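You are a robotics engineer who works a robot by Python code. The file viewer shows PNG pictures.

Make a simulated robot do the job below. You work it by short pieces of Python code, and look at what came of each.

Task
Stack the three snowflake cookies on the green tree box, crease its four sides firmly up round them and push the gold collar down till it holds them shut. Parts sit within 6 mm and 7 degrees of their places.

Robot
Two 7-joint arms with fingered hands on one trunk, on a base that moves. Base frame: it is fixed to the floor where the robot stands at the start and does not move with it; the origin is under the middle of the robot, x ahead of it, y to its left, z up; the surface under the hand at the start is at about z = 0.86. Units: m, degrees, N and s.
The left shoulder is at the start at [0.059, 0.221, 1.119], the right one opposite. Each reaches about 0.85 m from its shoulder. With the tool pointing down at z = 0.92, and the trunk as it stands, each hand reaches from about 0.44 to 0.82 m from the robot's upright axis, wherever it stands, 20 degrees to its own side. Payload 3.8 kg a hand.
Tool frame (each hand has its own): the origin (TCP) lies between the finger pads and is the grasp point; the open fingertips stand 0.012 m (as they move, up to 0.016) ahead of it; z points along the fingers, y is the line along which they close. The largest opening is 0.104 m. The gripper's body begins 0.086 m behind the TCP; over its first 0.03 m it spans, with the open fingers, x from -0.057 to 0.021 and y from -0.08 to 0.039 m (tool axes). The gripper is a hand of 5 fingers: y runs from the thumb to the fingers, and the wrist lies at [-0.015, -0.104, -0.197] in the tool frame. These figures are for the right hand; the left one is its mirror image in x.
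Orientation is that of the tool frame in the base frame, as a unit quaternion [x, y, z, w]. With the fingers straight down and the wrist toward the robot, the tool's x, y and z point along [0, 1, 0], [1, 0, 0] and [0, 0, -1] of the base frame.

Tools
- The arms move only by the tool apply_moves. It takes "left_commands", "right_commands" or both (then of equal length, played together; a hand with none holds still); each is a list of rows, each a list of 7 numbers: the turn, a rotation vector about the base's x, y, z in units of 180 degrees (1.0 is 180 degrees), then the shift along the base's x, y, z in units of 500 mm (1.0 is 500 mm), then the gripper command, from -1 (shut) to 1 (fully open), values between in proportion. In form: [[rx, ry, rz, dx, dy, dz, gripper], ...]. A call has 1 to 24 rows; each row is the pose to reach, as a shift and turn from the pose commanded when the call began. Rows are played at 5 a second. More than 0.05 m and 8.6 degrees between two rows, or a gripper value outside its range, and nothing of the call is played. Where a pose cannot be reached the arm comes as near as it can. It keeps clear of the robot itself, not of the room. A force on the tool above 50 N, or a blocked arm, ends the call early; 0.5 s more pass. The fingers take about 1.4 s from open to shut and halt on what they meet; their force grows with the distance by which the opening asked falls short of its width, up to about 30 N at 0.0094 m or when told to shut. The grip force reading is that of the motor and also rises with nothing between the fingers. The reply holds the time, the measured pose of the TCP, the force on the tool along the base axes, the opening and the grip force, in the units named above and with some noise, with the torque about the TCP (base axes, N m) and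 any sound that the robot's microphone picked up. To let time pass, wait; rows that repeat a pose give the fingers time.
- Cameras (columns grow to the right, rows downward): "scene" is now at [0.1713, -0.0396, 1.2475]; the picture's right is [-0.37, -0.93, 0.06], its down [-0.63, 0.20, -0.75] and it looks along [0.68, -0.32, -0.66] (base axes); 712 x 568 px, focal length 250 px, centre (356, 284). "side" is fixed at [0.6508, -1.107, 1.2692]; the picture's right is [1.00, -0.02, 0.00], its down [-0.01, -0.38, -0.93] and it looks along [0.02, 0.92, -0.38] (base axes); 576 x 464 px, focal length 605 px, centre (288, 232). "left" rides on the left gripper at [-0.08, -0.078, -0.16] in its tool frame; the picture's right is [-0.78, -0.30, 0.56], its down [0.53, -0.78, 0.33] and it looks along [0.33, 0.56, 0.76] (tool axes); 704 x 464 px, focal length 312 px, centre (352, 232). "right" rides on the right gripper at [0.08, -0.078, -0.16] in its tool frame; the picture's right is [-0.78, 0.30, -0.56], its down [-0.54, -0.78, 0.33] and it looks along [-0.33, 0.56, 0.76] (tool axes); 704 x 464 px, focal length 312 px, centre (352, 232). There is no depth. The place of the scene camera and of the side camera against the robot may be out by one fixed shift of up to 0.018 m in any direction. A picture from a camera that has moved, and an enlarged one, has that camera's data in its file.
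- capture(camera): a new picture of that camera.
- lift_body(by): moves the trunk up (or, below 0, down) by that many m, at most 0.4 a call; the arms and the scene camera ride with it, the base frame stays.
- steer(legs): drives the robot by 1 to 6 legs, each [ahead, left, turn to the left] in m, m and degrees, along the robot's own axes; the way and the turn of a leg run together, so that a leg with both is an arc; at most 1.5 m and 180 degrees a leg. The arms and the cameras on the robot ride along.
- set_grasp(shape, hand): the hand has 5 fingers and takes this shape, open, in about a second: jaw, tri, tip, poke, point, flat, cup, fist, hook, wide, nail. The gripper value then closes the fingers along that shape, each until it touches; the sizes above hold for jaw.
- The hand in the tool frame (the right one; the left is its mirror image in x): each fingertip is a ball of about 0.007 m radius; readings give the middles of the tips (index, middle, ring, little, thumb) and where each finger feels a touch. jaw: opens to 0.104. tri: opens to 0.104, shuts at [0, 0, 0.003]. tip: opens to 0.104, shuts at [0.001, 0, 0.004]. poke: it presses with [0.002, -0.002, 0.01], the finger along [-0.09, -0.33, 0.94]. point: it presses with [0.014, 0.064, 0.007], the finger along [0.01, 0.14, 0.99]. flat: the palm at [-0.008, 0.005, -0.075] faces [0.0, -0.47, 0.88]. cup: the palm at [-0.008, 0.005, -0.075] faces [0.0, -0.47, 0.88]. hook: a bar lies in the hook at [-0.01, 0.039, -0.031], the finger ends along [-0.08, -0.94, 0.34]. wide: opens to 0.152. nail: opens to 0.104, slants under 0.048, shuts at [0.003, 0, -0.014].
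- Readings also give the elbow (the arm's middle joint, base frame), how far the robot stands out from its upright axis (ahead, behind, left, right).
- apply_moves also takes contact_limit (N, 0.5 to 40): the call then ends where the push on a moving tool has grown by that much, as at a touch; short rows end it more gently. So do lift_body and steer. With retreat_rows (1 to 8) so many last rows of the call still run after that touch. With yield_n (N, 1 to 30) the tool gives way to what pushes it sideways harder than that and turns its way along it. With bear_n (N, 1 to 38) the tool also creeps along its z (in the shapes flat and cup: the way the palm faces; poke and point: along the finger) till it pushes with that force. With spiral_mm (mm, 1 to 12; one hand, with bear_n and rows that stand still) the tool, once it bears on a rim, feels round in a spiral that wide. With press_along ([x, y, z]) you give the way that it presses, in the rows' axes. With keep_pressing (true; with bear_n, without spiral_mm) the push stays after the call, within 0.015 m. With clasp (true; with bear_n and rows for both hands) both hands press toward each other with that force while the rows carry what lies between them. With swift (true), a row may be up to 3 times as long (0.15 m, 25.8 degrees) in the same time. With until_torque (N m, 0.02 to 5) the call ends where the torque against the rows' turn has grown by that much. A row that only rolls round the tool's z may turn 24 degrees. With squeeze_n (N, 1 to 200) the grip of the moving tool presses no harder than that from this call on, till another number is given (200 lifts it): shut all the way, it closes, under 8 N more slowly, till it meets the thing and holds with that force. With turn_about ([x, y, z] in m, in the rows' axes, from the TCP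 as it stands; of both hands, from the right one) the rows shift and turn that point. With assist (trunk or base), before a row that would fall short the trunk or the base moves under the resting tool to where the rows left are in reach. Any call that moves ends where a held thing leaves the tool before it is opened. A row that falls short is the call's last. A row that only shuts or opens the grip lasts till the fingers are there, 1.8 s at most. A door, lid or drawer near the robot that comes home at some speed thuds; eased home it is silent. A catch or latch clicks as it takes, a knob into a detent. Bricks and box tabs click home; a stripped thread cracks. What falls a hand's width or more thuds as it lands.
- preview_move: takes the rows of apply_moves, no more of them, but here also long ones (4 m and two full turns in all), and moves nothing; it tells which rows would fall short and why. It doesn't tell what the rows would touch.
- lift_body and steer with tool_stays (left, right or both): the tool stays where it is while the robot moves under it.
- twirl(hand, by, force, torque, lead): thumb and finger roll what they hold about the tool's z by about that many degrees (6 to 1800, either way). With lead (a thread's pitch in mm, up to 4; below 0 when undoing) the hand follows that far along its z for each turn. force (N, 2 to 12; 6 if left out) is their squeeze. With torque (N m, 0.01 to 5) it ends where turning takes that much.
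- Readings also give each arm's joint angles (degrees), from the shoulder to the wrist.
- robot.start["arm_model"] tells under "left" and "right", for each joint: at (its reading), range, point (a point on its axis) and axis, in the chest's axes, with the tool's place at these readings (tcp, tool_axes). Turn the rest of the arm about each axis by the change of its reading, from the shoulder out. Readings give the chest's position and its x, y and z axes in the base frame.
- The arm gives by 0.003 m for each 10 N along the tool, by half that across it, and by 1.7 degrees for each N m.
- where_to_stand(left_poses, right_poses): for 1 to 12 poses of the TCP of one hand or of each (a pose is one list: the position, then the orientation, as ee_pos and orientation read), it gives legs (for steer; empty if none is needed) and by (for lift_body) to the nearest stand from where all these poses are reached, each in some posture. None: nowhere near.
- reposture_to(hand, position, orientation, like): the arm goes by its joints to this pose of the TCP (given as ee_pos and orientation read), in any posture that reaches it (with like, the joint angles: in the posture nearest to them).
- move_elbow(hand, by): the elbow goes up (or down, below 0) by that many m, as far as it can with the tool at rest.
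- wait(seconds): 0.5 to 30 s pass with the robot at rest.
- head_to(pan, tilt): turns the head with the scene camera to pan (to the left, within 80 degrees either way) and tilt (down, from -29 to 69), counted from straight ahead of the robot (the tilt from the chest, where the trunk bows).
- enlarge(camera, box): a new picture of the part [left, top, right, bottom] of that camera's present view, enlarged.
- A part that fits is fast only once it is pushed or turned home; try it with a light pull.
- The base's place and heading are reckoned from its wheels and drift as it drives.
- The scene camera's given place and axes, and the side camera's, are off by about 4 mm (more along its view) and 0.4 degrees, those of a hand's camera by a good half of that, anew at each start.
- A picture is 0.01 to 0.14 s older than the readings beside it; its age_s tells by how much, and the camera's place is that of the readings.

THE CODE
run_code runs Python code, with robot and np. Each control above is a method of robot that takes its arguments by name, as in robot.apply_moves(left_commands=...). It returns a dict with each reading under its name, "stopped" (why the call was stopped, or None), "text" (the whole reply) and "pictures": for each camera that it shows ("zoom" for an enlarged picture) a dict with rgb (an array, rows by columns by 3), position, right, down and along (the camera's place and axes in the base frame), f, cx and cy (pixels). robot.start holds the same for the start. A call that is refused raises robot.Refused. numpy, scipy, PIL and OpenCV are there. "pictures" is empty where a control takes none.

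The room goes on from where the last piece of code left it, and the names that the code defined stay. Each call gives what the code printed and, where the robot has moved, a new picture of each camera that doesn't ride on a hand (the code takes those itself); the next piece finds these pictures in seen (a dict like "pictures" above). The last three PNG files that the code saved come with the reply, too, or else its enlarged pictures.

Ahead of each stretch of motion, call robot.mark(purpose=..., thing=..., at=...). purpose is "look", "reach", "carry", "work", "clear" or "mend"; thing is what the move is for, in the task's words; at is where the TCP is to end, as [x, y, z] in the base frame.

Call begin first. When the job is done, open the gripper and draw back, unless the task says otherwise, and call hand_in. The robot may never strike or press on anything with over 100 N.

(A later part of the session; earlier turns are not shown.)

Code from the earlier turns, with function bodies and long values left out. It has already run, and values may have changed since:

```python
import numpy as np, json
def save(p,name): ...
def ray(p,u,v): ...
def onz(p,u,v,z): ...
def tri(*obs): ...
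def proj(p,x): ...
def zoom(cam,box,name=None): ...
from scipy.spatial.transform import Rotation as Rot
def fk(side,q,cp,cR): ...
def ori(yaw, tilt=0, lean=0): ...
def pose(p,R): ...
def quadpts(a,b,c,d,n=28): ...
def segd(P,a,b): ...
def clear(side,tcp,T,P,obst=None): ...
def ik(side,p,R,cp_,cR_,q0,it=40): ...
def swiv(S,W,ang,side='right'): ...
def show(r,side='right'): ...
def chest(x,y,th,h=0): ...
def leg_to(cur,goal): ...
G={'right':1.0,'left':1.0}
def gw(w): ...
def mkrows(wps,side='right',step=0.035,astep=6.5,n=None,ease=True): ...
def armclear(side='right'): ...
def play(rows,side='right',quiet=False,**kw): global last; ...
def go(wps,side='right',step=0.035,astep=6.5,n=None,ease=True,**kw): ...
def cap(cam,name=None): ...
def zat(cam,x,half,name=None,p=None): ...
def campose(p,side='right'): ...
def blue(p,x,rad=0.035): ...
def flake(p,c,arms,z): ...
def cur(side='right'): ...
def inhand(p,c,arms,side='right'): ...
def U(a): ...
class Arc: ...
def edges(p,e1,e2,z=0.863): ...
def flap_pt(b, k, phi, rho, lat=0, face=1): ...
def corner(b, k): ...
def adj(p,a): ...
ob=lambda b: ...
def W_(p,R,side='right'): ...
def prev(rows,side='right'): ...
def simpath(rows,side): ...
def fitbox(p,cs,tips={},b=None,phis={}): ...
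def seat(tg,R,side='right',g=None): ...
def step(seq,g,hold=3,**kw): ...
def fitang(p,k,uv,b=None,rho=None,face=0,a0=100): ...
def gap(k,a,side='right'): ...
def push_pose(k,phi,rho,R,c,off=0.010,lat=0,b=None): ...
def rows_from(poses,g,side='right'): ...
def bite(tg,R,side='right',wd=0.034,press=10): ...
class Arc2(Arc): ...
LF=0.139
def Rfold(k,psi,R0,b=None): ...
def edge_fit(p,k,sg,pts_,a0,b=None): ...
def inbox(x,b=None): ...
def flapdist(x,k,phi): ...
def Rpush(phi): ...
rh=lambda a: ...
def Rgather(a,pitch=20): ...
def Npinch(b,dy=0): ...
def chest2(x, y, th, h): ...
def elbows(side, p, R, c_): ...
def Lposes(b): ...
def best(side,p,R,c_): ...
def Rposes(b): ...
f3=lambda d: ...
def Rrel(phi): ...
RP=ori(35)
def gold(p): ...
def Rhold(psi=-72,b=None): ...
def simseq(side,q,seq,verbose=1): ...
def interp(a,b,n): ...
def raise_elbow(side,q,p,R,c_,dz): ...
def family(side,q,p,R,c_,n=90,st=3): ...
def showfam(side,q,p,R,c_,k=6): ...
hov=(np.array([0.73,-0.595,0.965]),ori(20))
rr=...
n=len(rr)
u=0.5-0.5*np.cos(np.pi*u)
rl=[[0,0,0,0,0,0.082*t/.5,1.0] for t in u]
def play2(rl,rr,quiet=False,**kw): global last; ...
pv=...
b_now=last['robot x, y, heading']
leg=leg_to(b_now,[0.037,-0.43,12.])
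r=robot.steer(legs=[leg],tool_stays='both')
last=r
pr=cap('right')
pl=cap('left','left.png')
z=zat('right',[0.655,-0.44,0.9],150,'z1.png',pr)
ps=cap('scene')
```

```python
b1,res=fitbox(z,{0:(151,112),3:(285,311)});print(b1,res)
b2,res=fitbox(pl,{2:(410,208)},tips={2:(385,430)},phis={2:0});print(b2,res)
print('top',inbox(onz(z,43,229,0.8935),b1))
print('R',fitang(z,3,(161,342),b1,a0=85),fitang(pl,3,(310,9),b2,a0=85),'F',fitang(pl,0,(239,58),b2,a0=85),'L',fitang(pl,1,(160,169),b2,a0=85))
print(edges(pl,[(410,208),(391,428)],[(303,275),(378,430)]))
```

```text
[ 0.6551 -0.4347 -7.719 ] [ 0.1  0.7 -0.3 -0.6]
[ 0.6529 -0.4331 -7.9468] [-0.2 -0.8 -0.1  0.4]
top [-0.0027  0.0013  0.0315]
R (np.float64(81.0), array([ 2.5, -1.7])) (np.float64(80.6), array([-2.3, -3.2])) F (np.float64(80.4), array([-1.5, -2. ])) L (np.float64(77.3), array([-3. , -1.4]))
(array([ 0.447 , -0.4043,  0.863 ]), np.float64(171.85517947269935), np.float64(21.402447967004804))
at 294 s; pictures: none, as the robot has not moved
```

```python
bx=np.array([0.654,-0.434,-7.8])
Hh=flap_pt(bx,3,81,0.074,0,3)
robot.mark(purpose='reach',thing='right side of the tree box',at=[float(v) for v in Hh])
r=robot.move_elbow(hand='right',by=-0.08);last=r;show(r,'right')
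robot.mark(purpose='reach',thing='near side of the tree box',at=[0.472,-0.408,0.853])
r=robot.set_grasp(shape='nail',hand='left');last=r;G['left']=1.0;print(r['left_fingertips'])
RH=Rhold(-75);pre=Hh+U(bx[2]-90)*0.045+[0,0,0.012]
wpsH=[((0.70,-0.585,0.962),Rfold(3,-30,ori(8)),0.3),((0.66,-0.567,0.955),Rfold(3,-60,ori(-4)),0.15),(pre,RH,0.12)]
rr=mkrows(wpsH,'right',n=20)
tgN,RN=Npinch(bx)
wpsN=[((0.50,-0.425,0.905),ori(35,0,-6),0.2),(tgN+[0,0,0.042],RN,gw(0.034))]
rl=mkrows(wpsN,'left',n=20)
def prev2(rl,rr):
    f=lambda rows:[[float(v) for v in r_] for r_ in rows]
    return robot.preview_move(left_commands=f(rl),right_commands=f(rr))['text']
print(prev2(rl,rr))
def simrows(side,rows,k=3):
    p0,R0_=cur(side);c_=(np.array(last['chest position']),np.array(last['chest axes']).T)
    return simseq(side,np.array(last[side+'_joint angles'],float),[(p0+np.array(r_[3:6])*.5,Rot.from_rotvec(np.array(r_[:3])*np.pi).as_matrix()@R0_,c_) for r_ in rows],k)
simrows('right',rr);simrows('left',rl)
```

```text
stopped None; t 294.9; right_ee_pos [0.7308, -0.5921, 0.9647]; right_orientation [0.571, 0.821, -0.001, -0.004]; right_contact_force [0.8, -0.5, 0.5]; right_wrist_torque [-0.02, 0.0, -0.04]; right_gripper_width 0.1059; right_gripper_force 0.0; right_joint angles [46.5, 22.5, -8.6, 74.3, 29.1, -78.5, -5.9]; right_elbow [0.3364, -0.7041, 1.0464]; 
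[[-0.0001, 0.0551, 0.0027], [0.0094, -0.0043, -0.045], [0.0251, -0.0067, -0.0492], [0.0361, -0.0081, -0.0569], [-0.01, -0.053, 0.0037]]
every row is in reach
left fingertips at the last pose, as now bent (base frame): [[0.478, -0.355, 0.891], [0.461, -0.41, 0.942], [0.445, -0.412, 0.95], [0.434, -0.411, 0.957], [0.462, -0.467, 0.893]]
right fingertips at the last pose, as now bent (base frame): [[0.699, -0.55, 0.952], [0.7, -0.554, 0.936], [0.699, -0.562, 0.921], [0.693, -0.584, 0.911], [0.579, -0.536, 0.947]]
[ 0.728 -0.592  0.966] [ 46.  23.  -8.  75.  30. -78.  -5.] [ 0.33 -0.71  1.05] [ 0.63 -0.65  1.16] 0.0 card 0.23 tree 0.109
[ 0.72  -0.591  0.965] [ 40.  22.  -2.  79.  34. -76.  -1.] [ 0.32 -0.71  1.03] [ 0.62 -0.67  1.15] 0.0 card 0.243 tree 0.104
[ 0.707 -0.587  0.963] [ 34.  20.   5.  84.  39. -73.   3.] [ 0.29 -0.71  1.01] [ 0.6  -0.7   1.13] 0.0 card 0.262 tree 0.097
[ 0.691 -0.582  0.961] [ 27.  16.  13.  89.  45. -69.   7.] [ 0.26 -0.7   0.98] [ 0.57 -0.72  1.09] 0.0 card 0.283 tree 0.092
[ 0.673 -0.574  0.958] [ 22.  11.  19.  91.  51. -67.  11.] [ 0.24 -0.68  0.97] [ 0.55 -0.73  1.06] 0.0 card 0.305 tree 0.087
[ 0.656 -0.564  0.954] [ 18.   6.  24.  92.  58. -66.  12.] [ 0.21 -0.66  0.95] [ 0.53 -0.73  1.02] 0.0 card 0.31 tree 0.085
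[ 0.642 -0.549  0.949] [ 15.   1.  26.  92.  64. -64.  11.] [ 0.2  -0.64  0.95] [ 0.51 -0.73  0.99] 0.0 card 0.292 tree 0.091
[ 0.639 -0.545  0.948] [ 14.   0.  27.  92.  66. -64.  11.] [ 0.19 -0.64  0.95] [ 0.51 -0.72  0.98] 0.0 card 0.286 tree 0.092
[ 0.521 -0.434  0.897] [ 54.  15. -78. 101.   8. -77.  69.] [ 0.24 -0.12  1.05] [ 0.38 -0.41  1.07] 0.0 card 0.069 tree 0.312
[ 0.515 -0.432  0.901] [ 54.  10. -77.  99.   6. -87.  75.] [ 0.24 -0.14  1.04] [ 0.38 -0.44  1.08] 0.0 card 0.079 tree 0.295
[ 0.507 -0.428  0.904] [ 52.   4. -75.  95.   4. -99.  83.] [ 0.24 -0.17  1.04] [ 0.38 -0.46  1.09] 0.0 card 0.084 tree 0.281
[ 0.498 -0.424  0.905] [  51.   -2.  -72.   89.    1. -110.   92.] [ 0.24 -0.2   1.04] [ 0.39 -0.49  1.09] 0.0 card 0.086 tree 0.278
[ 0.488 -0.419  0.903] [  49.   -7.  -69.   82.   -0. -113.  101.] [ 0.24 -0.23  1.03] [ 0.41 -0.51  1.09] 0.035 card 0.098 tree 0.281
[ 0.479 -0.414  0.9  ] [  29.  -21.  -44.   77.  -40. -113.   89.] [ 0.18 -0.3   1.  ] [ 0.43 -0.5   1.08] 0.033 card 0.071 tree 0.292
[ 0.472 -0.41   0.896] [  29.  -21.  -40.   74.  -42. -113.   96.] [ 0.18 -0.3   1.  ] [ 0.45 -0.48  1.06] 0.064 card 0.055 tree 0.309
[ 0.47  -0.409  0.895] [  29.  -21.  -39.   74.  -43. -113.   98.] [ 0.18 -0.3   1.  ] [ 0.45 -0.47  1.06] 0.072 card 0.051 tree 0.314
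at 299 s; pictures: scene, side
```

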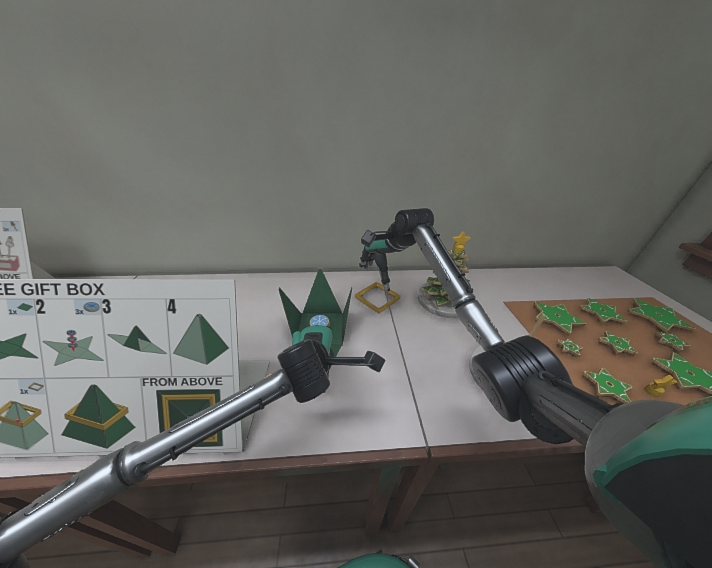

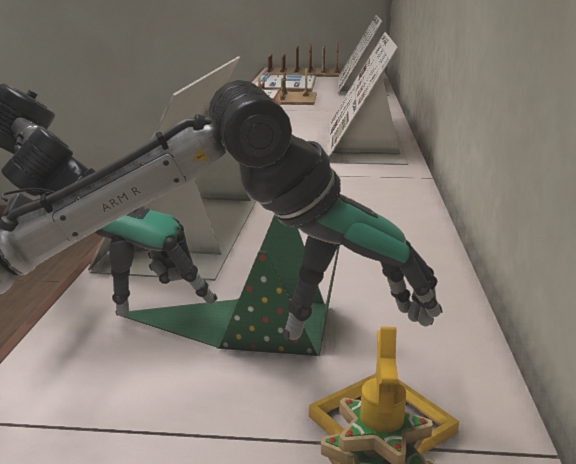

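```python
c_=(np.array(last['chest position']),np.array(last['chest axes']).T)
LPs=Lposes(bx)
qn=np.array([78,-10,-101,66,58,-107,146.])
for k in('pinch','end'):
    print(k);showfam('left',qn,*LPs[k],c_,5)
print('now');showfam('left',np.array(last['left_joint angles'],float),*cur('left'),c_,6)
```

```text
pinch
e 0.0
   [ 101.  -21. -133.   68.   99.  -85.  155.] E [ 0.31 -0.28  1.24] W [ 0.44 -0.51  1.05] card 0.09 tree 0.282
   [  95.  -17. -125.   68.   89.  -91.  155.] E [ 0.31 -0.26  1.22] W [ 0.44 -0.51  1.05] card 0.09 tree 0.282
   [  89.  -14. -118.   68.   80.  -97.  155.] E [ 0.31 -0.24  1.19] W [ 0.44 -0.51  1.05] card 0.09 tree 0.282
   [  83.  -11. -110.   68.   70. -102.  153.] E [ 0.31 -0.23  1.17] W [ 0.44 -0.51  1.05] card 0.087 tree 0.282
   [  77.   -9. -103.   68.   61. -108.  151.] E [ 0.3  -0.23  1.14] W [ 0.44 -0.51  1.05] card 0.082 tree 0.282
   [  70.   -8.  -94.   68.   49. -113.  147.] E [ 0.29 -0.22  1.11] W [ 0.44 -0.51  1.05] card 0.08 tree 0.282
   [  70.   -8.  -94.   68.   49. -113.  147.] E [ 0.29 -0.22  1.11] W [ 0.44 -0.51  1.05] card 0.08 tree 0.282
end
e 0.0
   [  98.  -21. -133.   52.   55.  -64.  139.] E [ 0.31 -0.28  1.23] W [ 0.51 -0.48  1.07] card 0.074 tree 0.259
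   [  93.  -18. -124.   52.   46.  -68.  135.] E [ 0.31 -0.26  1.21] W [ 0.51 -0.48  1.07] card 0.068 tree 0.259
   [  88.  -15. -115.   52.   37.  -71.  132.] E [ 0.31 -0.25  1.19] W [ 0.51 -0.48  1.07] card 0.062 tree 0.259
   [  82.  -13. -104.   52.   25.  -74.  126.] E [ 0.31 -0.24  1.16] W [ 0.51 -0.48  1.07] card 0.058 tree 0.259
   [ 77. -12. -95.  52.  16. -76. 122.] E [ 0.3  -0.24  1.14] W [ 0.51 -0.48  1.07] card 0.056 tree 0.259
   [ 71. -12. -86.  52.   7. -76. 117.] E [ 0.29 -0.24  1.12] W [ 0.51 -0.48  1.07] card 0.056 tree 0.259
   [ 66. -13. -77.  52.  -3. -77. 112.] E [ 0.28 -0.25  1.1 ] W [ 0.51 -0.48  1.07] card 0.057 tree 0.259
   [ 60. -14. -68.  52. -12. -76. 107.] E [ 0.27 -0.26  1.09] W [ 0.51 -0.48  1.07] card 0.061 tree 0.259
   [ 55. -17. -59.  52. -21. -75. 102.] E [ 0.26 -0.27  1.07] W [ 0.51 -0.48  1.07] card 0.067 tree 0.259
   [ 51. -20. -50.  52. -31. -73.  98.] E [ 0.25 -0.28  1.06] W [ 0.51 -0.48  1.07] card 0.074 tree 0.259
   [ 50. -21. -48.  52. -33. -72.  97.] E [ 0.25 -0.29  1.06] W [ 0.51 -0.48  1.07] card 0.075 tree 0.259
now
e 0.0
   [ 124.  -17. -146.  101.   40.  -41.  140.] E [ 0.29 -0.26  1.34] W [ 0.38 -0.41  1.07] card 0.066 tree 0.317
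   [ 117.   -9. -140.  101.   39.  -47.  130.] E [ 0.3  -0.21  1.32] W [ 0.38 -0.41  1.07] card 0.066 tree 0.317
   [ 109.   -1. -132.  101.   36.  -53.  119.] E [ 0.31 -0.17  1.29] W [ 0.38 -0.41  1.07] card 0.066 tree 0.317
   [ 101.    6. -124.  101.   32.  -59.  109.] E [ 0.31 -0.14  1.25] W [ 0.38 -0.41  1.07] card 0.066 tree 0.317
   [  92.   11. -115.  101.   28.  -63.  100.] E [ 0.3  -0.12  1.21] W [ 0.38 -0.41  1.07] card 0.066 tree 0.317
   [  82.   15. -105.  101.   23.  -67.   91.] E [ 0.29 -0.11  1.16] W [ 0.38 -0.41  1.07] card 0.066 tree 0.317
   [ 72.  16. -95. 101.  18. -70.  82.] E [ 0.27 -0.1   1.12] W [ 0.38 -0.41  1.07] card 0.066 tree 0.317
   [ 61.  17. -85. 101.  12. -73.  73.] E [ 0.25 -0.1   1.08] W [ 0.38 -0.41  1.07] card 0.066 tree 0.317
   [ 50.  14. -74. 101.   6. -74.  62.] E [ 0.22 -0.12  1.03] W [ 0.38 -0.41  1.07] card 0.066 tree 0.317
   [ 40.  11. -64. 101.  -0. -75.  53.] E [ 0.19 -0.14  1.  ] W [ 0.38 -0.41  1.07] card 0.066 tree 0.317
   [ 31.   6. -55. 101.  -7. -74.  43.] E [ 0.17 -0.17  0.97] W [ 0.38 -0.41  1.07] card 0.066 tree 0.317
   [ 23.  -1. -47. 101. -13. -73.  33.] E [ 0.14 -0.21  0.96] W [ 0.38 -0.41  1.07] card 0.066 tree 0.317
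   [ 15.  -9. -40. 101. -19. -70.  23.] E [ 0.11 -0.26  0.95] W [ 0.38 -0.41  1.07] card 0.066 tree 0.317
   [  8. -18. -33. 101. -25. -66.  13.] E [ 0.09 -0.3   0.96] W [ 0.38 -0.41  1.07] card 0.066 tree 0.317
   [  6. -21. -32. 101. -26. -65.  10.] E [ 0.08 -0.32  0.96] W [ 0.38 -0.41  1.07] card 0.066 tree 0.317
at 301 s; pictures: none, as the robot has not moved
```

```python
r=robot.move_elbow(hand='left',by=0.14);last=r;show(r,'left')
rr=mkrows(wpsH,'right',n=20);rl=mkrows(wpsN,'left',n=20)
pv=prev2(rl,rr);print(pv[:200]);simrows('left',rl,6)
if pv.startswith('every row'):
    r=play2(rl,rr,squeeze_n=13)
    pl=cap('left','left.png');pr=cap('right','right.png')
    z=zat('left',flap_pt(bx,2,0,LF),70,'z1.png',pl)
```

```text
stopped None; t 304.1; left_ee_pos [0.5231, -0.4335, 0.8945]; left_orientation [0.733, 0.671, 0.071, 0.078]; left_contact_force [-0.6, -0.2, -0.5]; left_wrist_torque [0.0, 0.01, -0.01]; left_gripper_width 0.0946; left_gripper_force 0.0; left_joint angles [89.3, 12.3, -112.4, 101.1, 26.8, -64.5, 97.7]; left_elbow [0.2974, -0.1166, 1.1909]; 
every row is in reach
left fingertips at the last pose, as now bent (base frame): [[0.478, -0.355, 0.891], [0.461, -0.41, 0.942], [0.445, -0.412, 0.95], [0.434, -0.411, 0.957], [0.462, -0.467, 0.893]]
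[ 0.521 -0.433  0.897] [  89.   11. -112.  101.   28.  -67.   99.] [ 0.3  -0.12  1.19] [ 0.38 -0.41  1.07] 0.0 card 0.069 tree 0.312
[ 0.507 -0.428  0.904] [  86.    4. -106.   95.   37.  -88.  111.] [ 0.31 -0.16  1.18] [ 0.38 -0.46  1.09] 0.0 card 0.083 tree 0.281
[ 0.488 -0.419  0.903] [  80.   -4.  -99.   82.   46. -107.  129.] [ 0.3  -0.2   1.15] [ 0.41 -0.51  1.09] 0.0 card 0.087 tree 0.283
[ 0.472 -0.41   0.896] [  79.   -7.  -97.   73.   59. -113.  148.] [ 0.3  -0.22  1.15] [ 0.44 -0.51  1.09] 0.0 card 0.084 tree 0.29
[ 0.47  -0.409  0.895] [  80.   -7.  -98.   73.   61. -113.  150.] [ 0.3  -0.22  1.15] [ 0.44 -0.51  1.09] 0.0 card 0.083 tree 0.291
stopped None; t 311.0; left_ee_pos [0.4704, -0.4071, 0.8953]; left_orientation [0.069, 0.998, 0.0, 0.0]; left_contact_force [-0.8, -0.2, 0.2]; left_wrist_torque [-0.02, -0.01, 0.04]; left_gripper_width 0.0339; left_gripper_force 0.0; left_joint angles [76.4, -6.6, -94.4, 73.2, 55.9, -115.3, 148.8]; left_elbow [0.301, -0.2155, 1.1374]; 
stopped None; t 311.0; right_ee_pos [0.6399, -0.5434, 0.949]; right_orientation [0.6, 0.521, 0.46, -0.396]; right_contact_force [0.7, -0.9, -0.1]; right_wrist_torque [-0.02, 0.04, -0.01]; right_gripper_width 0.0831; right_gripper_force 0.1; right_joint angles [9.5, 12.6, 15.5, 92.4, 75.8, -51.9, 15.3]; right_elbow [0.1795, -0.6974, 0.9492]; 
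{'up': 0.14, 'fore': 0.088, 'hand': 0.081, 'cam': 0.145, 'elbow': 0.13} {'up': 0.401, 'fore': 0.371, 'hand': 0.286, 'cam': 0.332, 'elbow': 0.391}
at 311 s; pictures: scene, side, left.png, right.png, z1.png
```

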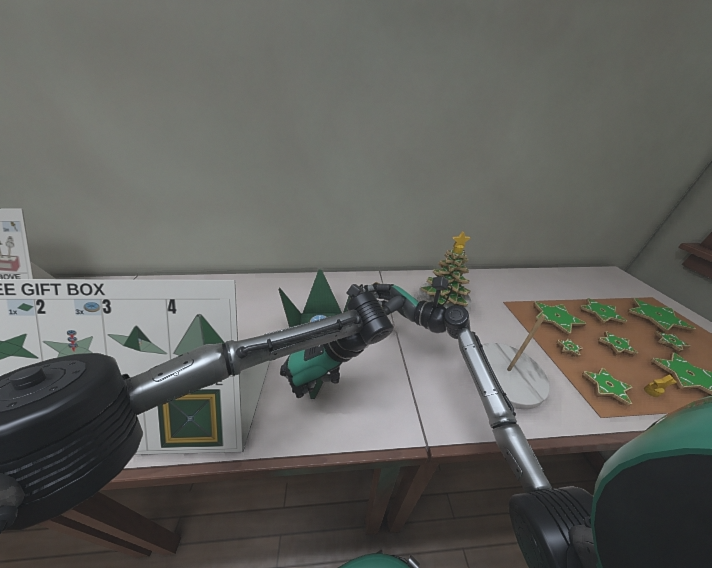

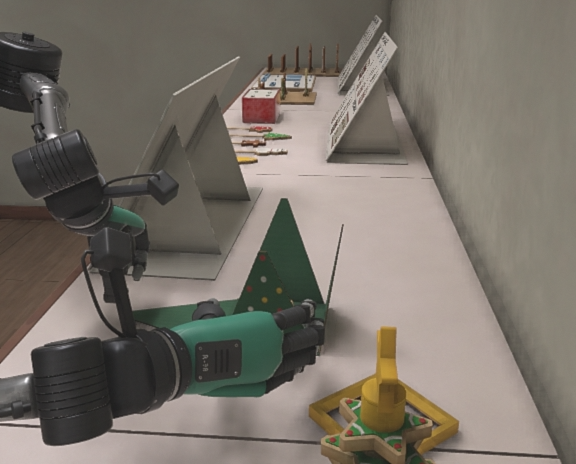

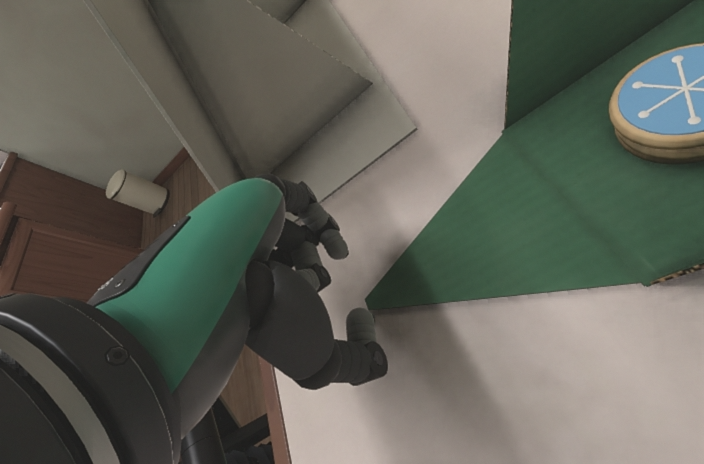

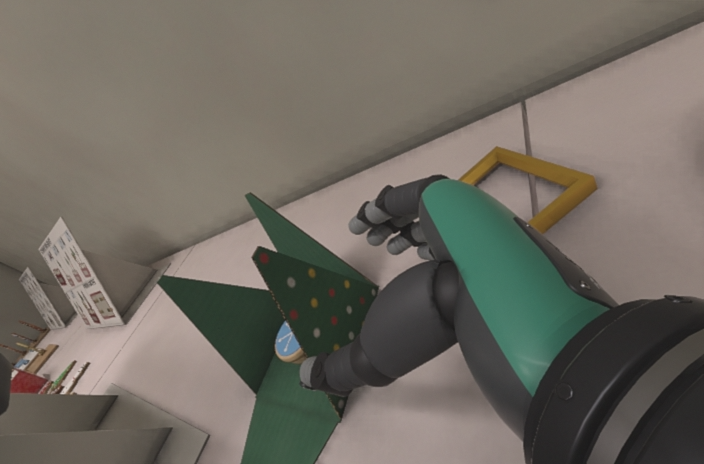

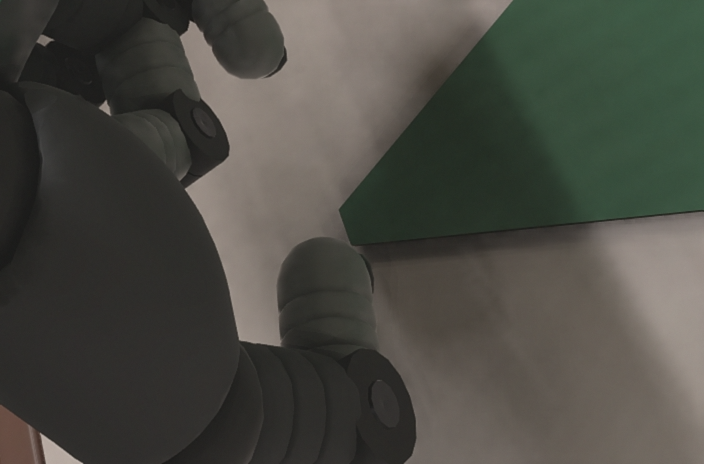

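```python
apN,anN,haN=edges(z,[(513,0),(339,210)],[(704,211),(353,244)]);print(apN,anN,haN, onz(z,346,227,0.863))
b2,res=fitbox(pl,{1:(503,131),2:(646,285)},tips={2:(368,304)},phis={2:0});print(b2,res)
print('top',inbox(onz(pl,686,90,0.8935),b2))
zr=zat('right',flap_pt(bx,3,81,0.08),100,'z1.png',pr)
for k,a in ((3,81),(1,77),(0,82)):print(k,proj(zr,flap_pt(bx,k,a,LF,0,0)).round(1))
print([proj(zr,corner(bx,k)).round(1) for k in range(4)])
```

```text
[ 0.4469 -0.4031  0.863 ] 171.75287305152665 21.310027627163812 [ 0.4573 -0.4047  0.863 ]
[ 0.6512 -0.4323 -8.3159] [-0.2 -1.8  1.4  0.  -3.9  0.7]
top [-0.0052 -0.0003  0.0315]
3 [227.7 120.7]
1 [  5.3 185. ]
0 [208.2 -11.1]
[array([333.7, 219.2]), array([229.4, 459.2]), array([424.7, 514.3]), array([512.6, 202.2])]
at 311 s; pictures: z1.png
```

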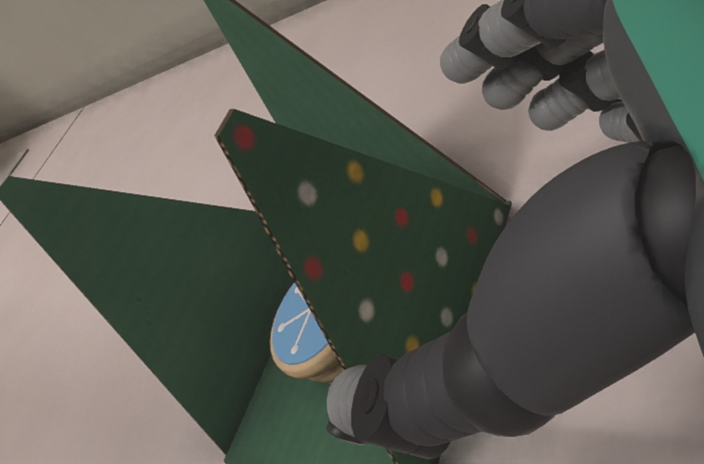

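```python
bx=np.array([0.6535,-0.4335,-8.1])
Hh=flap_pt(bx,3,81,0.074,0,3);RH=Rhold(-75)
robot.mark(purpose='reach',thing='right side of the tree box',at=[float(v) for v in Hh])
rows=mkrows([(Hh,RH,0.04)],'right',n=5)
rows+=[rows[-1][:6]+[g] for g in (-0.1,-0.2,-0.3,-0.34)]
r=play(rows,'right',squeeze_n=5)
r=play([[0,0,0,0,0,0,-0.34]],'right',squeeze_n=5)
print(r['right_fingertips'])
pr=cap('right');zr=zat('right',flap_pt(bx,3,81,0.08),100,'z1.png',pr);pl=cap('left','left.png')
```

```text
stopped None; t 314.2; right_ee_pos [0.6461, -0.5017, 0.9342]; right_orientation [0.601, 0.519, 0.458, -0.4]; right_contact_force [1.1, 0.7, 0.3]; right_wrist_torque [0.0, -0.07, -0.04]; right_gripper_width 0.0535; right_gripper_force 5.3; right_joint angles [10.3, 12.1, 8.5, 90.7, 74.1, -45.3, 16.8]; right_elbow [0.1878, -0.6926, 0.9489]; 
  extra {'left_mean force': [0.16, -0.12, -0.15], 'right_mean force': [0.17, -0.3, 0.51], 'right_touch': [None, [-0.0138, 0.0337, 0.0036], [-0.0231, 0.0363, 0.007], None, [-0.0023, -0.0297, -0.0043]], "right joints allow a turn about the tool's z of": [150.0, -80.0]} clear {'up': 0.393, 'fore': 0.334, 'hand': 0.24, 'cam': 0.291, 'elbow': 0.383}
stopped None; t 314.5; right_ee_pos [0.646, -0.5017, 0.9341]; right_orientation [0.601, 0.519, 0.458, -0.4]; right_contact_force [-0.1, 0.0, 1.8]; right_wrist_torque [0.0, -0.02, -0.05]; right_gripper_width 0.053; right_gripper_force 5.6; right_joint angles [10.3, 12.1, 8.5, 90.7, 74.1, -45.3, 16.8]; right_elbow [0.1878, -0.6926, 0.9489]; 
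  extra {'left_mean force': [0.78, 0.11, 0.39], 'right_mean force': [0.31, -0.44, 0.85], 'right_touch': [None, [-0.0125, 0.034, 0.004], [-0.0228, 0.0347, 0.0068], None, [-0.0021, -0.0299, -0.005]], "right joints allow a turn about the tool's z of": [150.0, -80.0]} clear {'up': 0.393, 'fore': 0.334, 'hand': 0.24, 'cam': 0.291, 'elbow': 0.383}
[[0.006, 0.0292, 0.0035], [-0.0097, 0.0388, 0.0043], [-0.0264, 0.0353, -0.0003], [-0.0421, 0.0321, -0.0124], [0.0015, -0.0325, 0.0034]]
at 315 s; pictures: scene, side, z1.png, left.png
```

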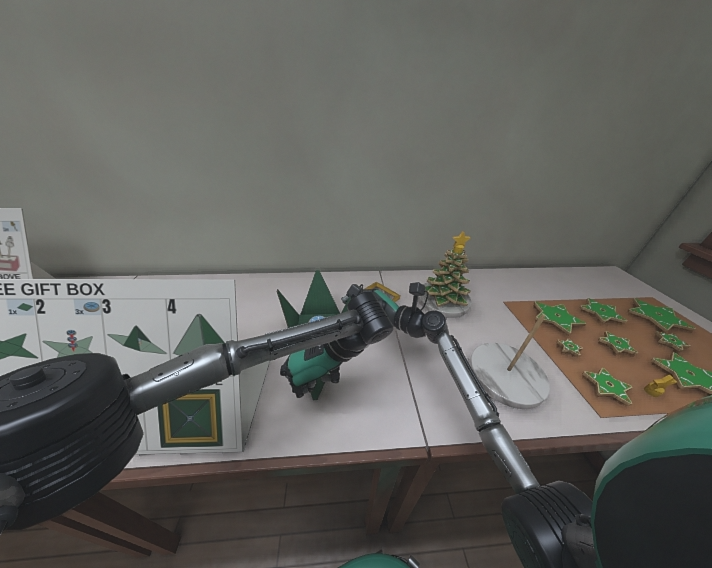

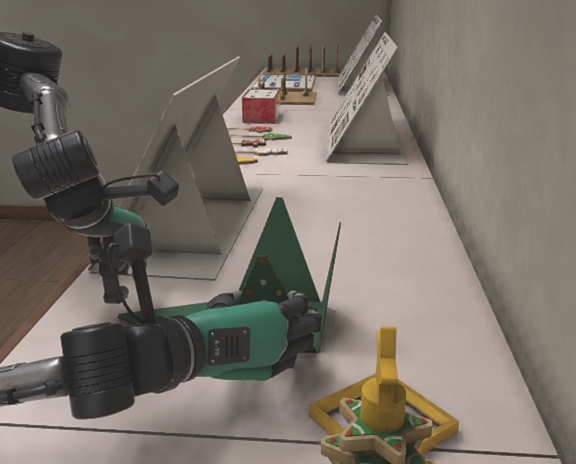

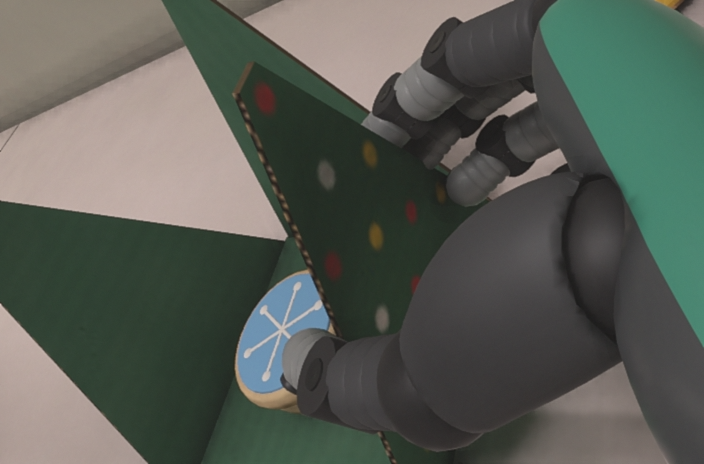

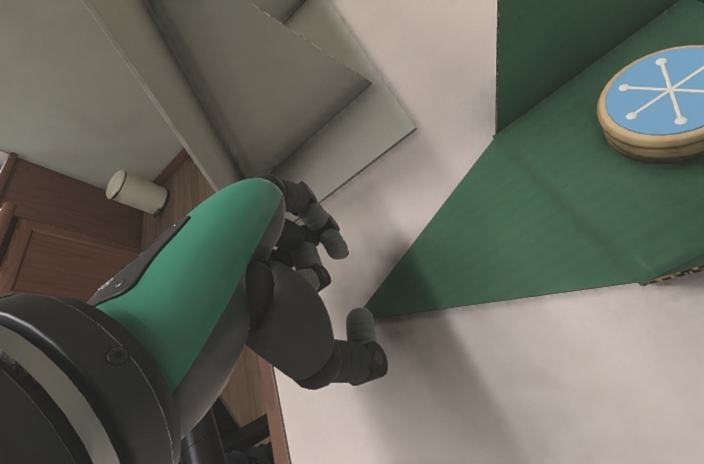

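```python
z=zat('left',flap_pt(bx,2,0,0.10),110,'z1.png',pl)
z2=zat('left',[0.63,-0.43,0.875],120,'z2.png',pl)
print(edges(pl,[(495,136),(366,307)],[(640,284),(376,318)]))
b2,res=fitbox(pl,{1:(495,135),2:(641,284)});print(b2,res)
print('top',inbox(onz(pl,672,91,0.8935),b2))
```

```text
(array([ 0.4446, -0.4098,  0.863 ]), np.float64(174.47287742902046), np.float64(21.566509800501656))
[ 0.6483 -0.4294 -6.4699] [-1.  -1.4  0.4  0.8]
top [-0.0046 -0.0002  0.0315]
at 315 s; pictures: z1.png, z2.png
```

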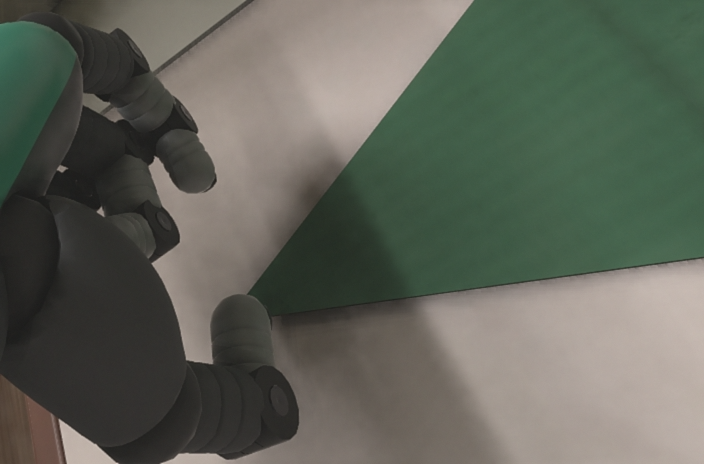

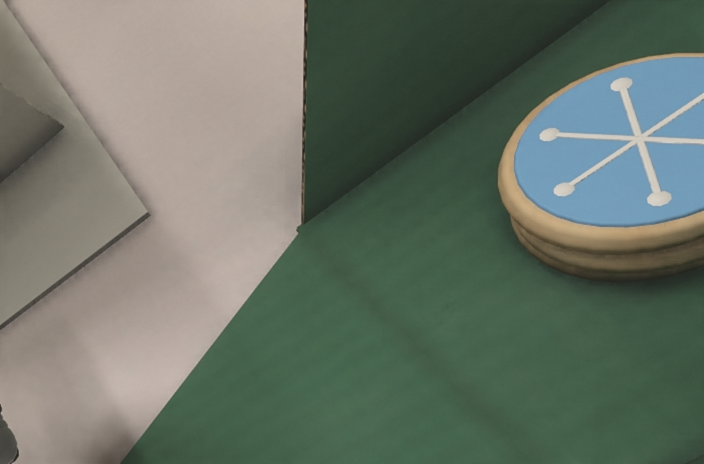

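```python
apN,anN,haN=edges(z,[(473,0),(249,291)],[(704,258),(272,315)]);print(apN,anN,haN)
bx=np.array([0.6505,-0.4305,-6.0]);print(last['left_fingertips'])
RN=ori(anN-90)
tgN=apN+0.0275*U(anN-180)-RN@np.array([-0.003,-0.0005,0]);print(tgN)
robot.mark(purpose='reach',thing='near side of the tree box',at=[float(tgN[0]),float(tgN[1]),0.853])
r=robot.move_elbow(hand='left',by=0.06);last=r;show(r,'left')
r=bite(tgN,RN,'left',press=10)
z=zat('left',flap_pt(bx,2,0,LF),70,'z1.png')
```

```text
[ 0.4429 -0.4084  0.863 ] 174.186348029613 21.19338233054902
[[-0.0033, 0.0242, -0.0142], [0.0091, -0.0042, -0.0468], [0.0248, -0.0077, -0.0548], [0.0366, -0.0078, -0.0627], [-0.002, -0.0246, -0.015]]
[ 0.4673 -0.4103  0.863 ]
stopped None; t 315.6; left_ee_pos [0.4709, -0.4075, 0.8953]; left_orientation [0.069, 0.998, -0.001, 0.0]; left_contact_force [0.1, -0.5, 0.0]; left_wrist_torque [0.01, 0.03, 0.0]; left_gripper_width 0.0339; left_gripper_force 0.1; left_joint angles [90.2, -9.6, -109.6, 73.2, 76.0, -104.2, 154.1]; left_elbow [0.3127, -0.2253, 1.2008]; 
stopped stopped in row 18 (left hand): the force on the tool changed by as much as was asked; the commanded pose now lies on the row's line, as far along as the tool got; t 319.6; left_ee_pos [0.4676, -0.4111, 0.8551]; left_orientation [0.049, 0.999, -0.003, -0.001]; left_contact_force [-0.4, 0.5, 1.2]; left_wrist_torque [-0.02, 0.02, 0.0]; left_gripper_width 0.0339; left_gripper_force 0.0; left_joint angles [74.6, -9.1, -99.0, 67.8, 57.4, -110.6, 151.4]; left_elbow [0.298, -0.2278, 1.1298]; 
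  extra {'left_touch': [None, None, None, None, [-0.0001, -0.0227, -0.007]], 'right_touch': [None, [-0.0143, 0.0297, 0.002], None, None, [-0.0019, -0.031, -0.0167]], "left joints allow a turn about the tool's z of": [140.0, -30.0], 'stopped in row 18 (left hand)': "the force on the tool changed by as much as was asked; the commanded pose now lies on the row's line, as far along as the tool got"} clear {'up': 0.137, 'fore': 0.082, 'hand': 0.091, 'cam': 0.151, 'elbow': 0.127}
0.0026 4.3 [-1.2, 2.8, 9.8]
stopped None; t 324.1; left_ee_pos [0.4671, -0.4103, 0.8533]; left_orientation [0.049, 0.999, -0.001, 0.0]; left_contact_force [-2.1, 1.7, 4.4]; left_wrist_torque [-0.02, -0.04, -0.02]; left_gripper_width 0.0011; left_gripper_force 1.3; left_joint angles [74.4, -9.2, -99.0, 67.6, 57.1, -110.6, 151.3]; left_elbow [0.2964, -0.2257, 1.1279]; 
  extra {'left_mean force': [-1.5, 1.84, 6.23], 'left_touch': [[-0.008, 0.0049, -0.0067], None, None, None, [-0.0014, -0.0117, -0.0088]], 'right_mean force': [3.37, -1.24, 2.04], 'right_touch': [None, [-0.0143, 0.0284, 0.0014], [-0.026, 0.0331, 0.0073], None, [-0.0027, -0.0326, -0.017]], "left joints allow a turn about the tool's z of": [140.0, -30.0]} clear {'up': 0.138, 'fore': 0.083, 'hand': 0.091, 'cam': 0.151, 'elbow': 0.128}
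[[-0.005, 0.0043, -0.0137], [0.0076, -0.0043, -0.0489], [0.025, -0.0075, -0.0568], [0.0358, -0.0082, -0.0628], [-0.0024, -0.0107, -0.0172]]
at 324 s; pictures: scene, side, z1.png
```

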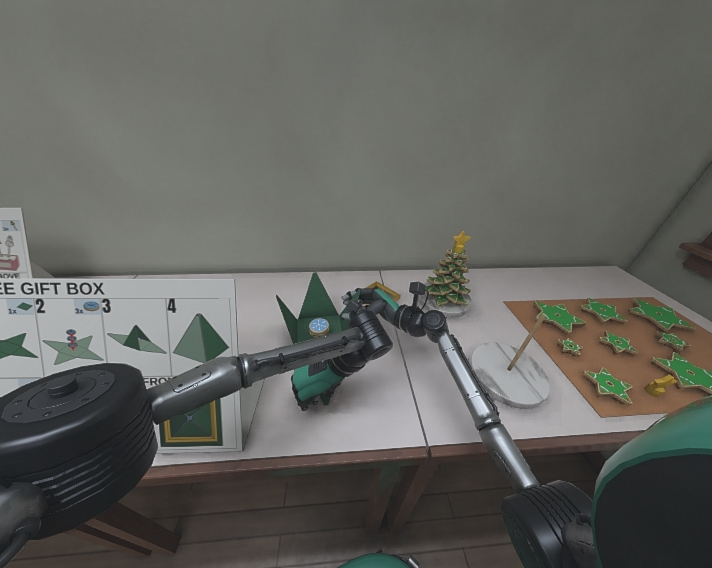

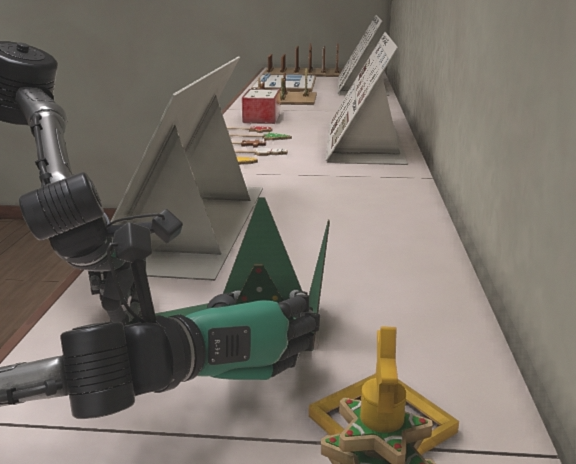

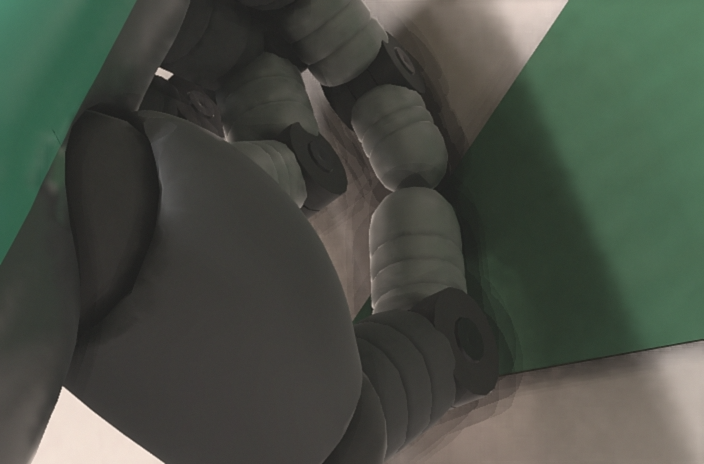

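```python
pr=cap('right');zr=zat('right',flap_pt(bx,3,81,0.08),130,'z1.png',pr);pl=cap('left','left.png')
zs_=zoom('scene',[265,262,395,366],'z2.png')
print(last['right_fingertips'],last['right_gripper_width'],last['right_gripper_force'])
```

```text
[[0.0059, 0.0317, 0.0042], [-0.0109, 0.0319, 0.0025], [-0.0271, 0.0325, -0.0004], [-0.0432, 0.0354, -0.0112], [0.0003, -0.0332, 0.0021]] 0.0505 0.1
at 324 s; pictures: z1.png, left.png, z2.png
```

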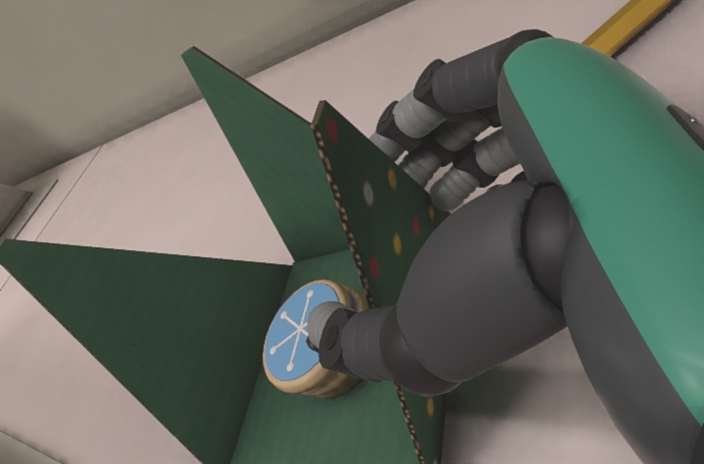

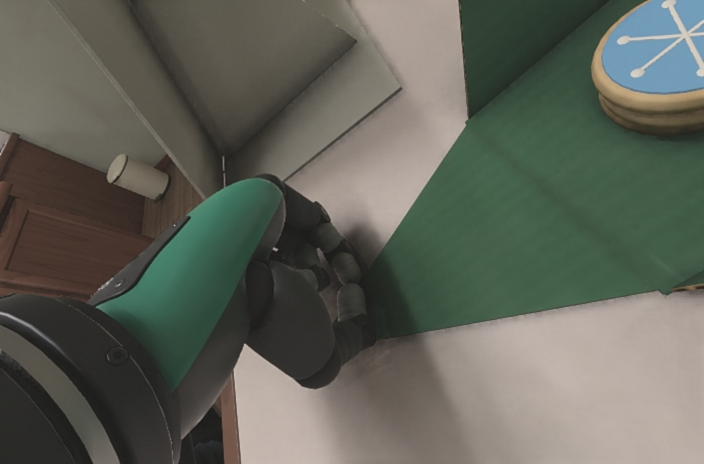

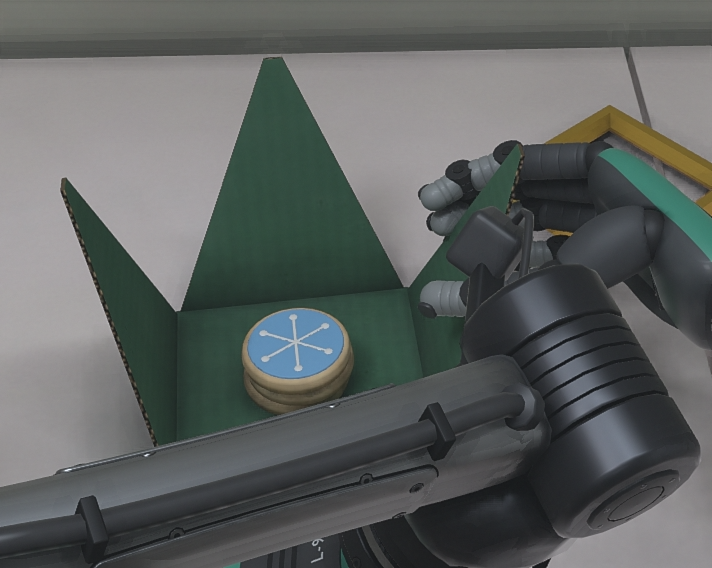

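```python
print(edges(pl,[(467,124),(372,268)],[(660,291),(388,338)]))
b2,res=fitbox(pl,{1:(468,122),2:(664,292)});print(b2,res)
print('top',inbox(onz(pl,686,37,0.8935),b2))
print('R',fitang(zr,3,(318,112),b2,a0=80),'F',fitang(zr,0,(187,52),b2,a0=80),'L',fitang(zr,1,(2,250),b2,a0=80),onz(zr,293,264,0.863),corner(b2,0))
b3,res=fitbox(zs_,{0:(178,312),3:(408,288)});print(b3,res,'top',inbox(onz(zs_,296,342,0.8935),b3))
print(last['right_mean force'],last['left_mean force'])
```

```text
(array([ 0.4318, -0.4318,  0.863 ]), np.float64(-179.27842553938743), np.float64(21.568753288078124))
[ 0.6352 -0.4291  0.0213] [-2.  -2.3  0.6  1.1]
top [-0.0034 -0.0005  0.0315]
R (np.float64(70.2), array([ 1.2, 15.3])) F (np.float64(80.0), array([-0.2, -0.2])) L (np.float64(82.1), array([-3.8, -4. ])) [ 0.6967 -0.371   0.863 ] [ 0.694  -0.3702  0.863 ]
[ 0.6507 -0.442   0.1775] [ 3.1  0.  -3.2  0.6] top [-0.0032  0.001   0.0315]
[3.37, -1.24, 2.04] [-1.5, 1.84, 6.23]
at 324 s; pictures: none, as the robot has not moved
```

```python
Cc=np.array([0.638,-0.51,0]);dA=-8.
def rotrows(side,C,ang,n,g):
    p,R=cur(side);out=[]
    for t in 0.5-0.5*np.cos(np.pi*np.arange(1,n+1)/n):
        Rz=Rot.from_euler('z',ang*t,degrees=True);d=Rz.apply(p-C)+C-p
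        out.append([0,0,ang*t/180,*(d/.5),g])
    return out
rl=rotrows('left',Cc,dA,8,G['left']);rr=rotrows('right',Cc,dA,8,G['right'])
Rz=Rot.from_euler('z',dA,degrees=True)
apP=Rz.apply(np.array([0.432,-0.432,0.863])-Cc)+Cc;RN=ori(90.6+dA)
tgN=apP+0.0275*U(0.6+dA)-RN@np.array([-0.003,-0.0005,0]);tgN[2]=0.872
robot.mark(purpose='mend',thing='near side of the tree box',at=[float(v) for v in tgN])
p0,R0_=cur('left');e=np.array(rl[-1][3:6])*.5;rv=Rot.from_matrix(RN@R0_.T).as_rotvec()/np.pi;dT=tgN-p0+[0,0,0.002]
rl+=[rl[-1][:3]+[*((e+[0,0,dz])/.5),G['left']] for dz in (0.003,0.008)]
for t,g in ((0.15,-0.8),(0.45,-0.6),(0.8,-0.42),(1,gw(0.034))):
    d=e+(dT-e)*t;d[2]=0.014+(dT[2]-0.014)*t;rl.append([*(np.array(rl[7][:3])*(1-t)+rv*t),*(d/.5),g])
rr+=[rr[-1]]*(len(rl)-len(rr))
pv=prev2(rl,rr);print(pv[:120])
if pv.startswith('every row'):
    r=play2(rl,rr);print(r.get('right_touch'),r.get('right_mean force'))
    pl=cap('left','left.png');z=zat('left',apP+0.05*U(-7.4),110,'z1.png',pl)
    zs_=zoom('scene',[265,262,395,366],'z2.png')
```

```text
every row is in reach
left fingertips at the last pose, as now bent (base frame): [[0.475, -0.404, 0.887], [0.462, -0.41
stopped stopped in row 6 (left hand): the held thing left the tool; the commanded pose is now the measured one; t 325.6; left_ee_pos [0.4747, -0.4004, 0.8537]; left_orientation [0.082, 0.997, -0.002, 0.0]; left_contact_force [-0.5, 1.0, 3.0]; left_wrist_torque [-0.04, -0.04, -0.02]; left_gripper_width 0.0082; left_gripper_force 0.0; left_joint angles [73.2, -6.6, -97.0, 70.0, 52.4, -110.5, 146.7]; left_elbow [0.2929, -0.2138, 1.122]; 
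stopped stopped in row 6 (left hand): the held thing left the tool; the commanded pose is now the measured one; t 325.6; right_ee_pos [0.6446, -0.5026, 0.933]; right_orientation [0.616, 0.501, 0.471, -0.384]; right_contact_force [-0.4, -0.2, 0.0]; right_wrist_torque [-0.04, -0.06, -0.02]; right_gripper_width 0.0501; right_gripper_force 0.1; right_joint angles [8.0, 13.8, 6.3, 93.6, 71.8, -39.9, 21.5]; right_elbow [0.1741, -0.7011, 0.9457]; 
{'up': 0.137, 'fore': 0.076, 'hand': 0.081, 'cam': 0.14, 'elbow': 0.127} {'up': 0.405, 'fore': 0.327, 'hand': 0.239, 'cam': 0.285, 'elbow': 0.395}
[None, None, [-0.025, 0.031, 0.0082], None, [-0.0037, -0.033, -0.0188]] None
at 326 s; pictures: scene, side, left.png, z1.png, z2.png
```

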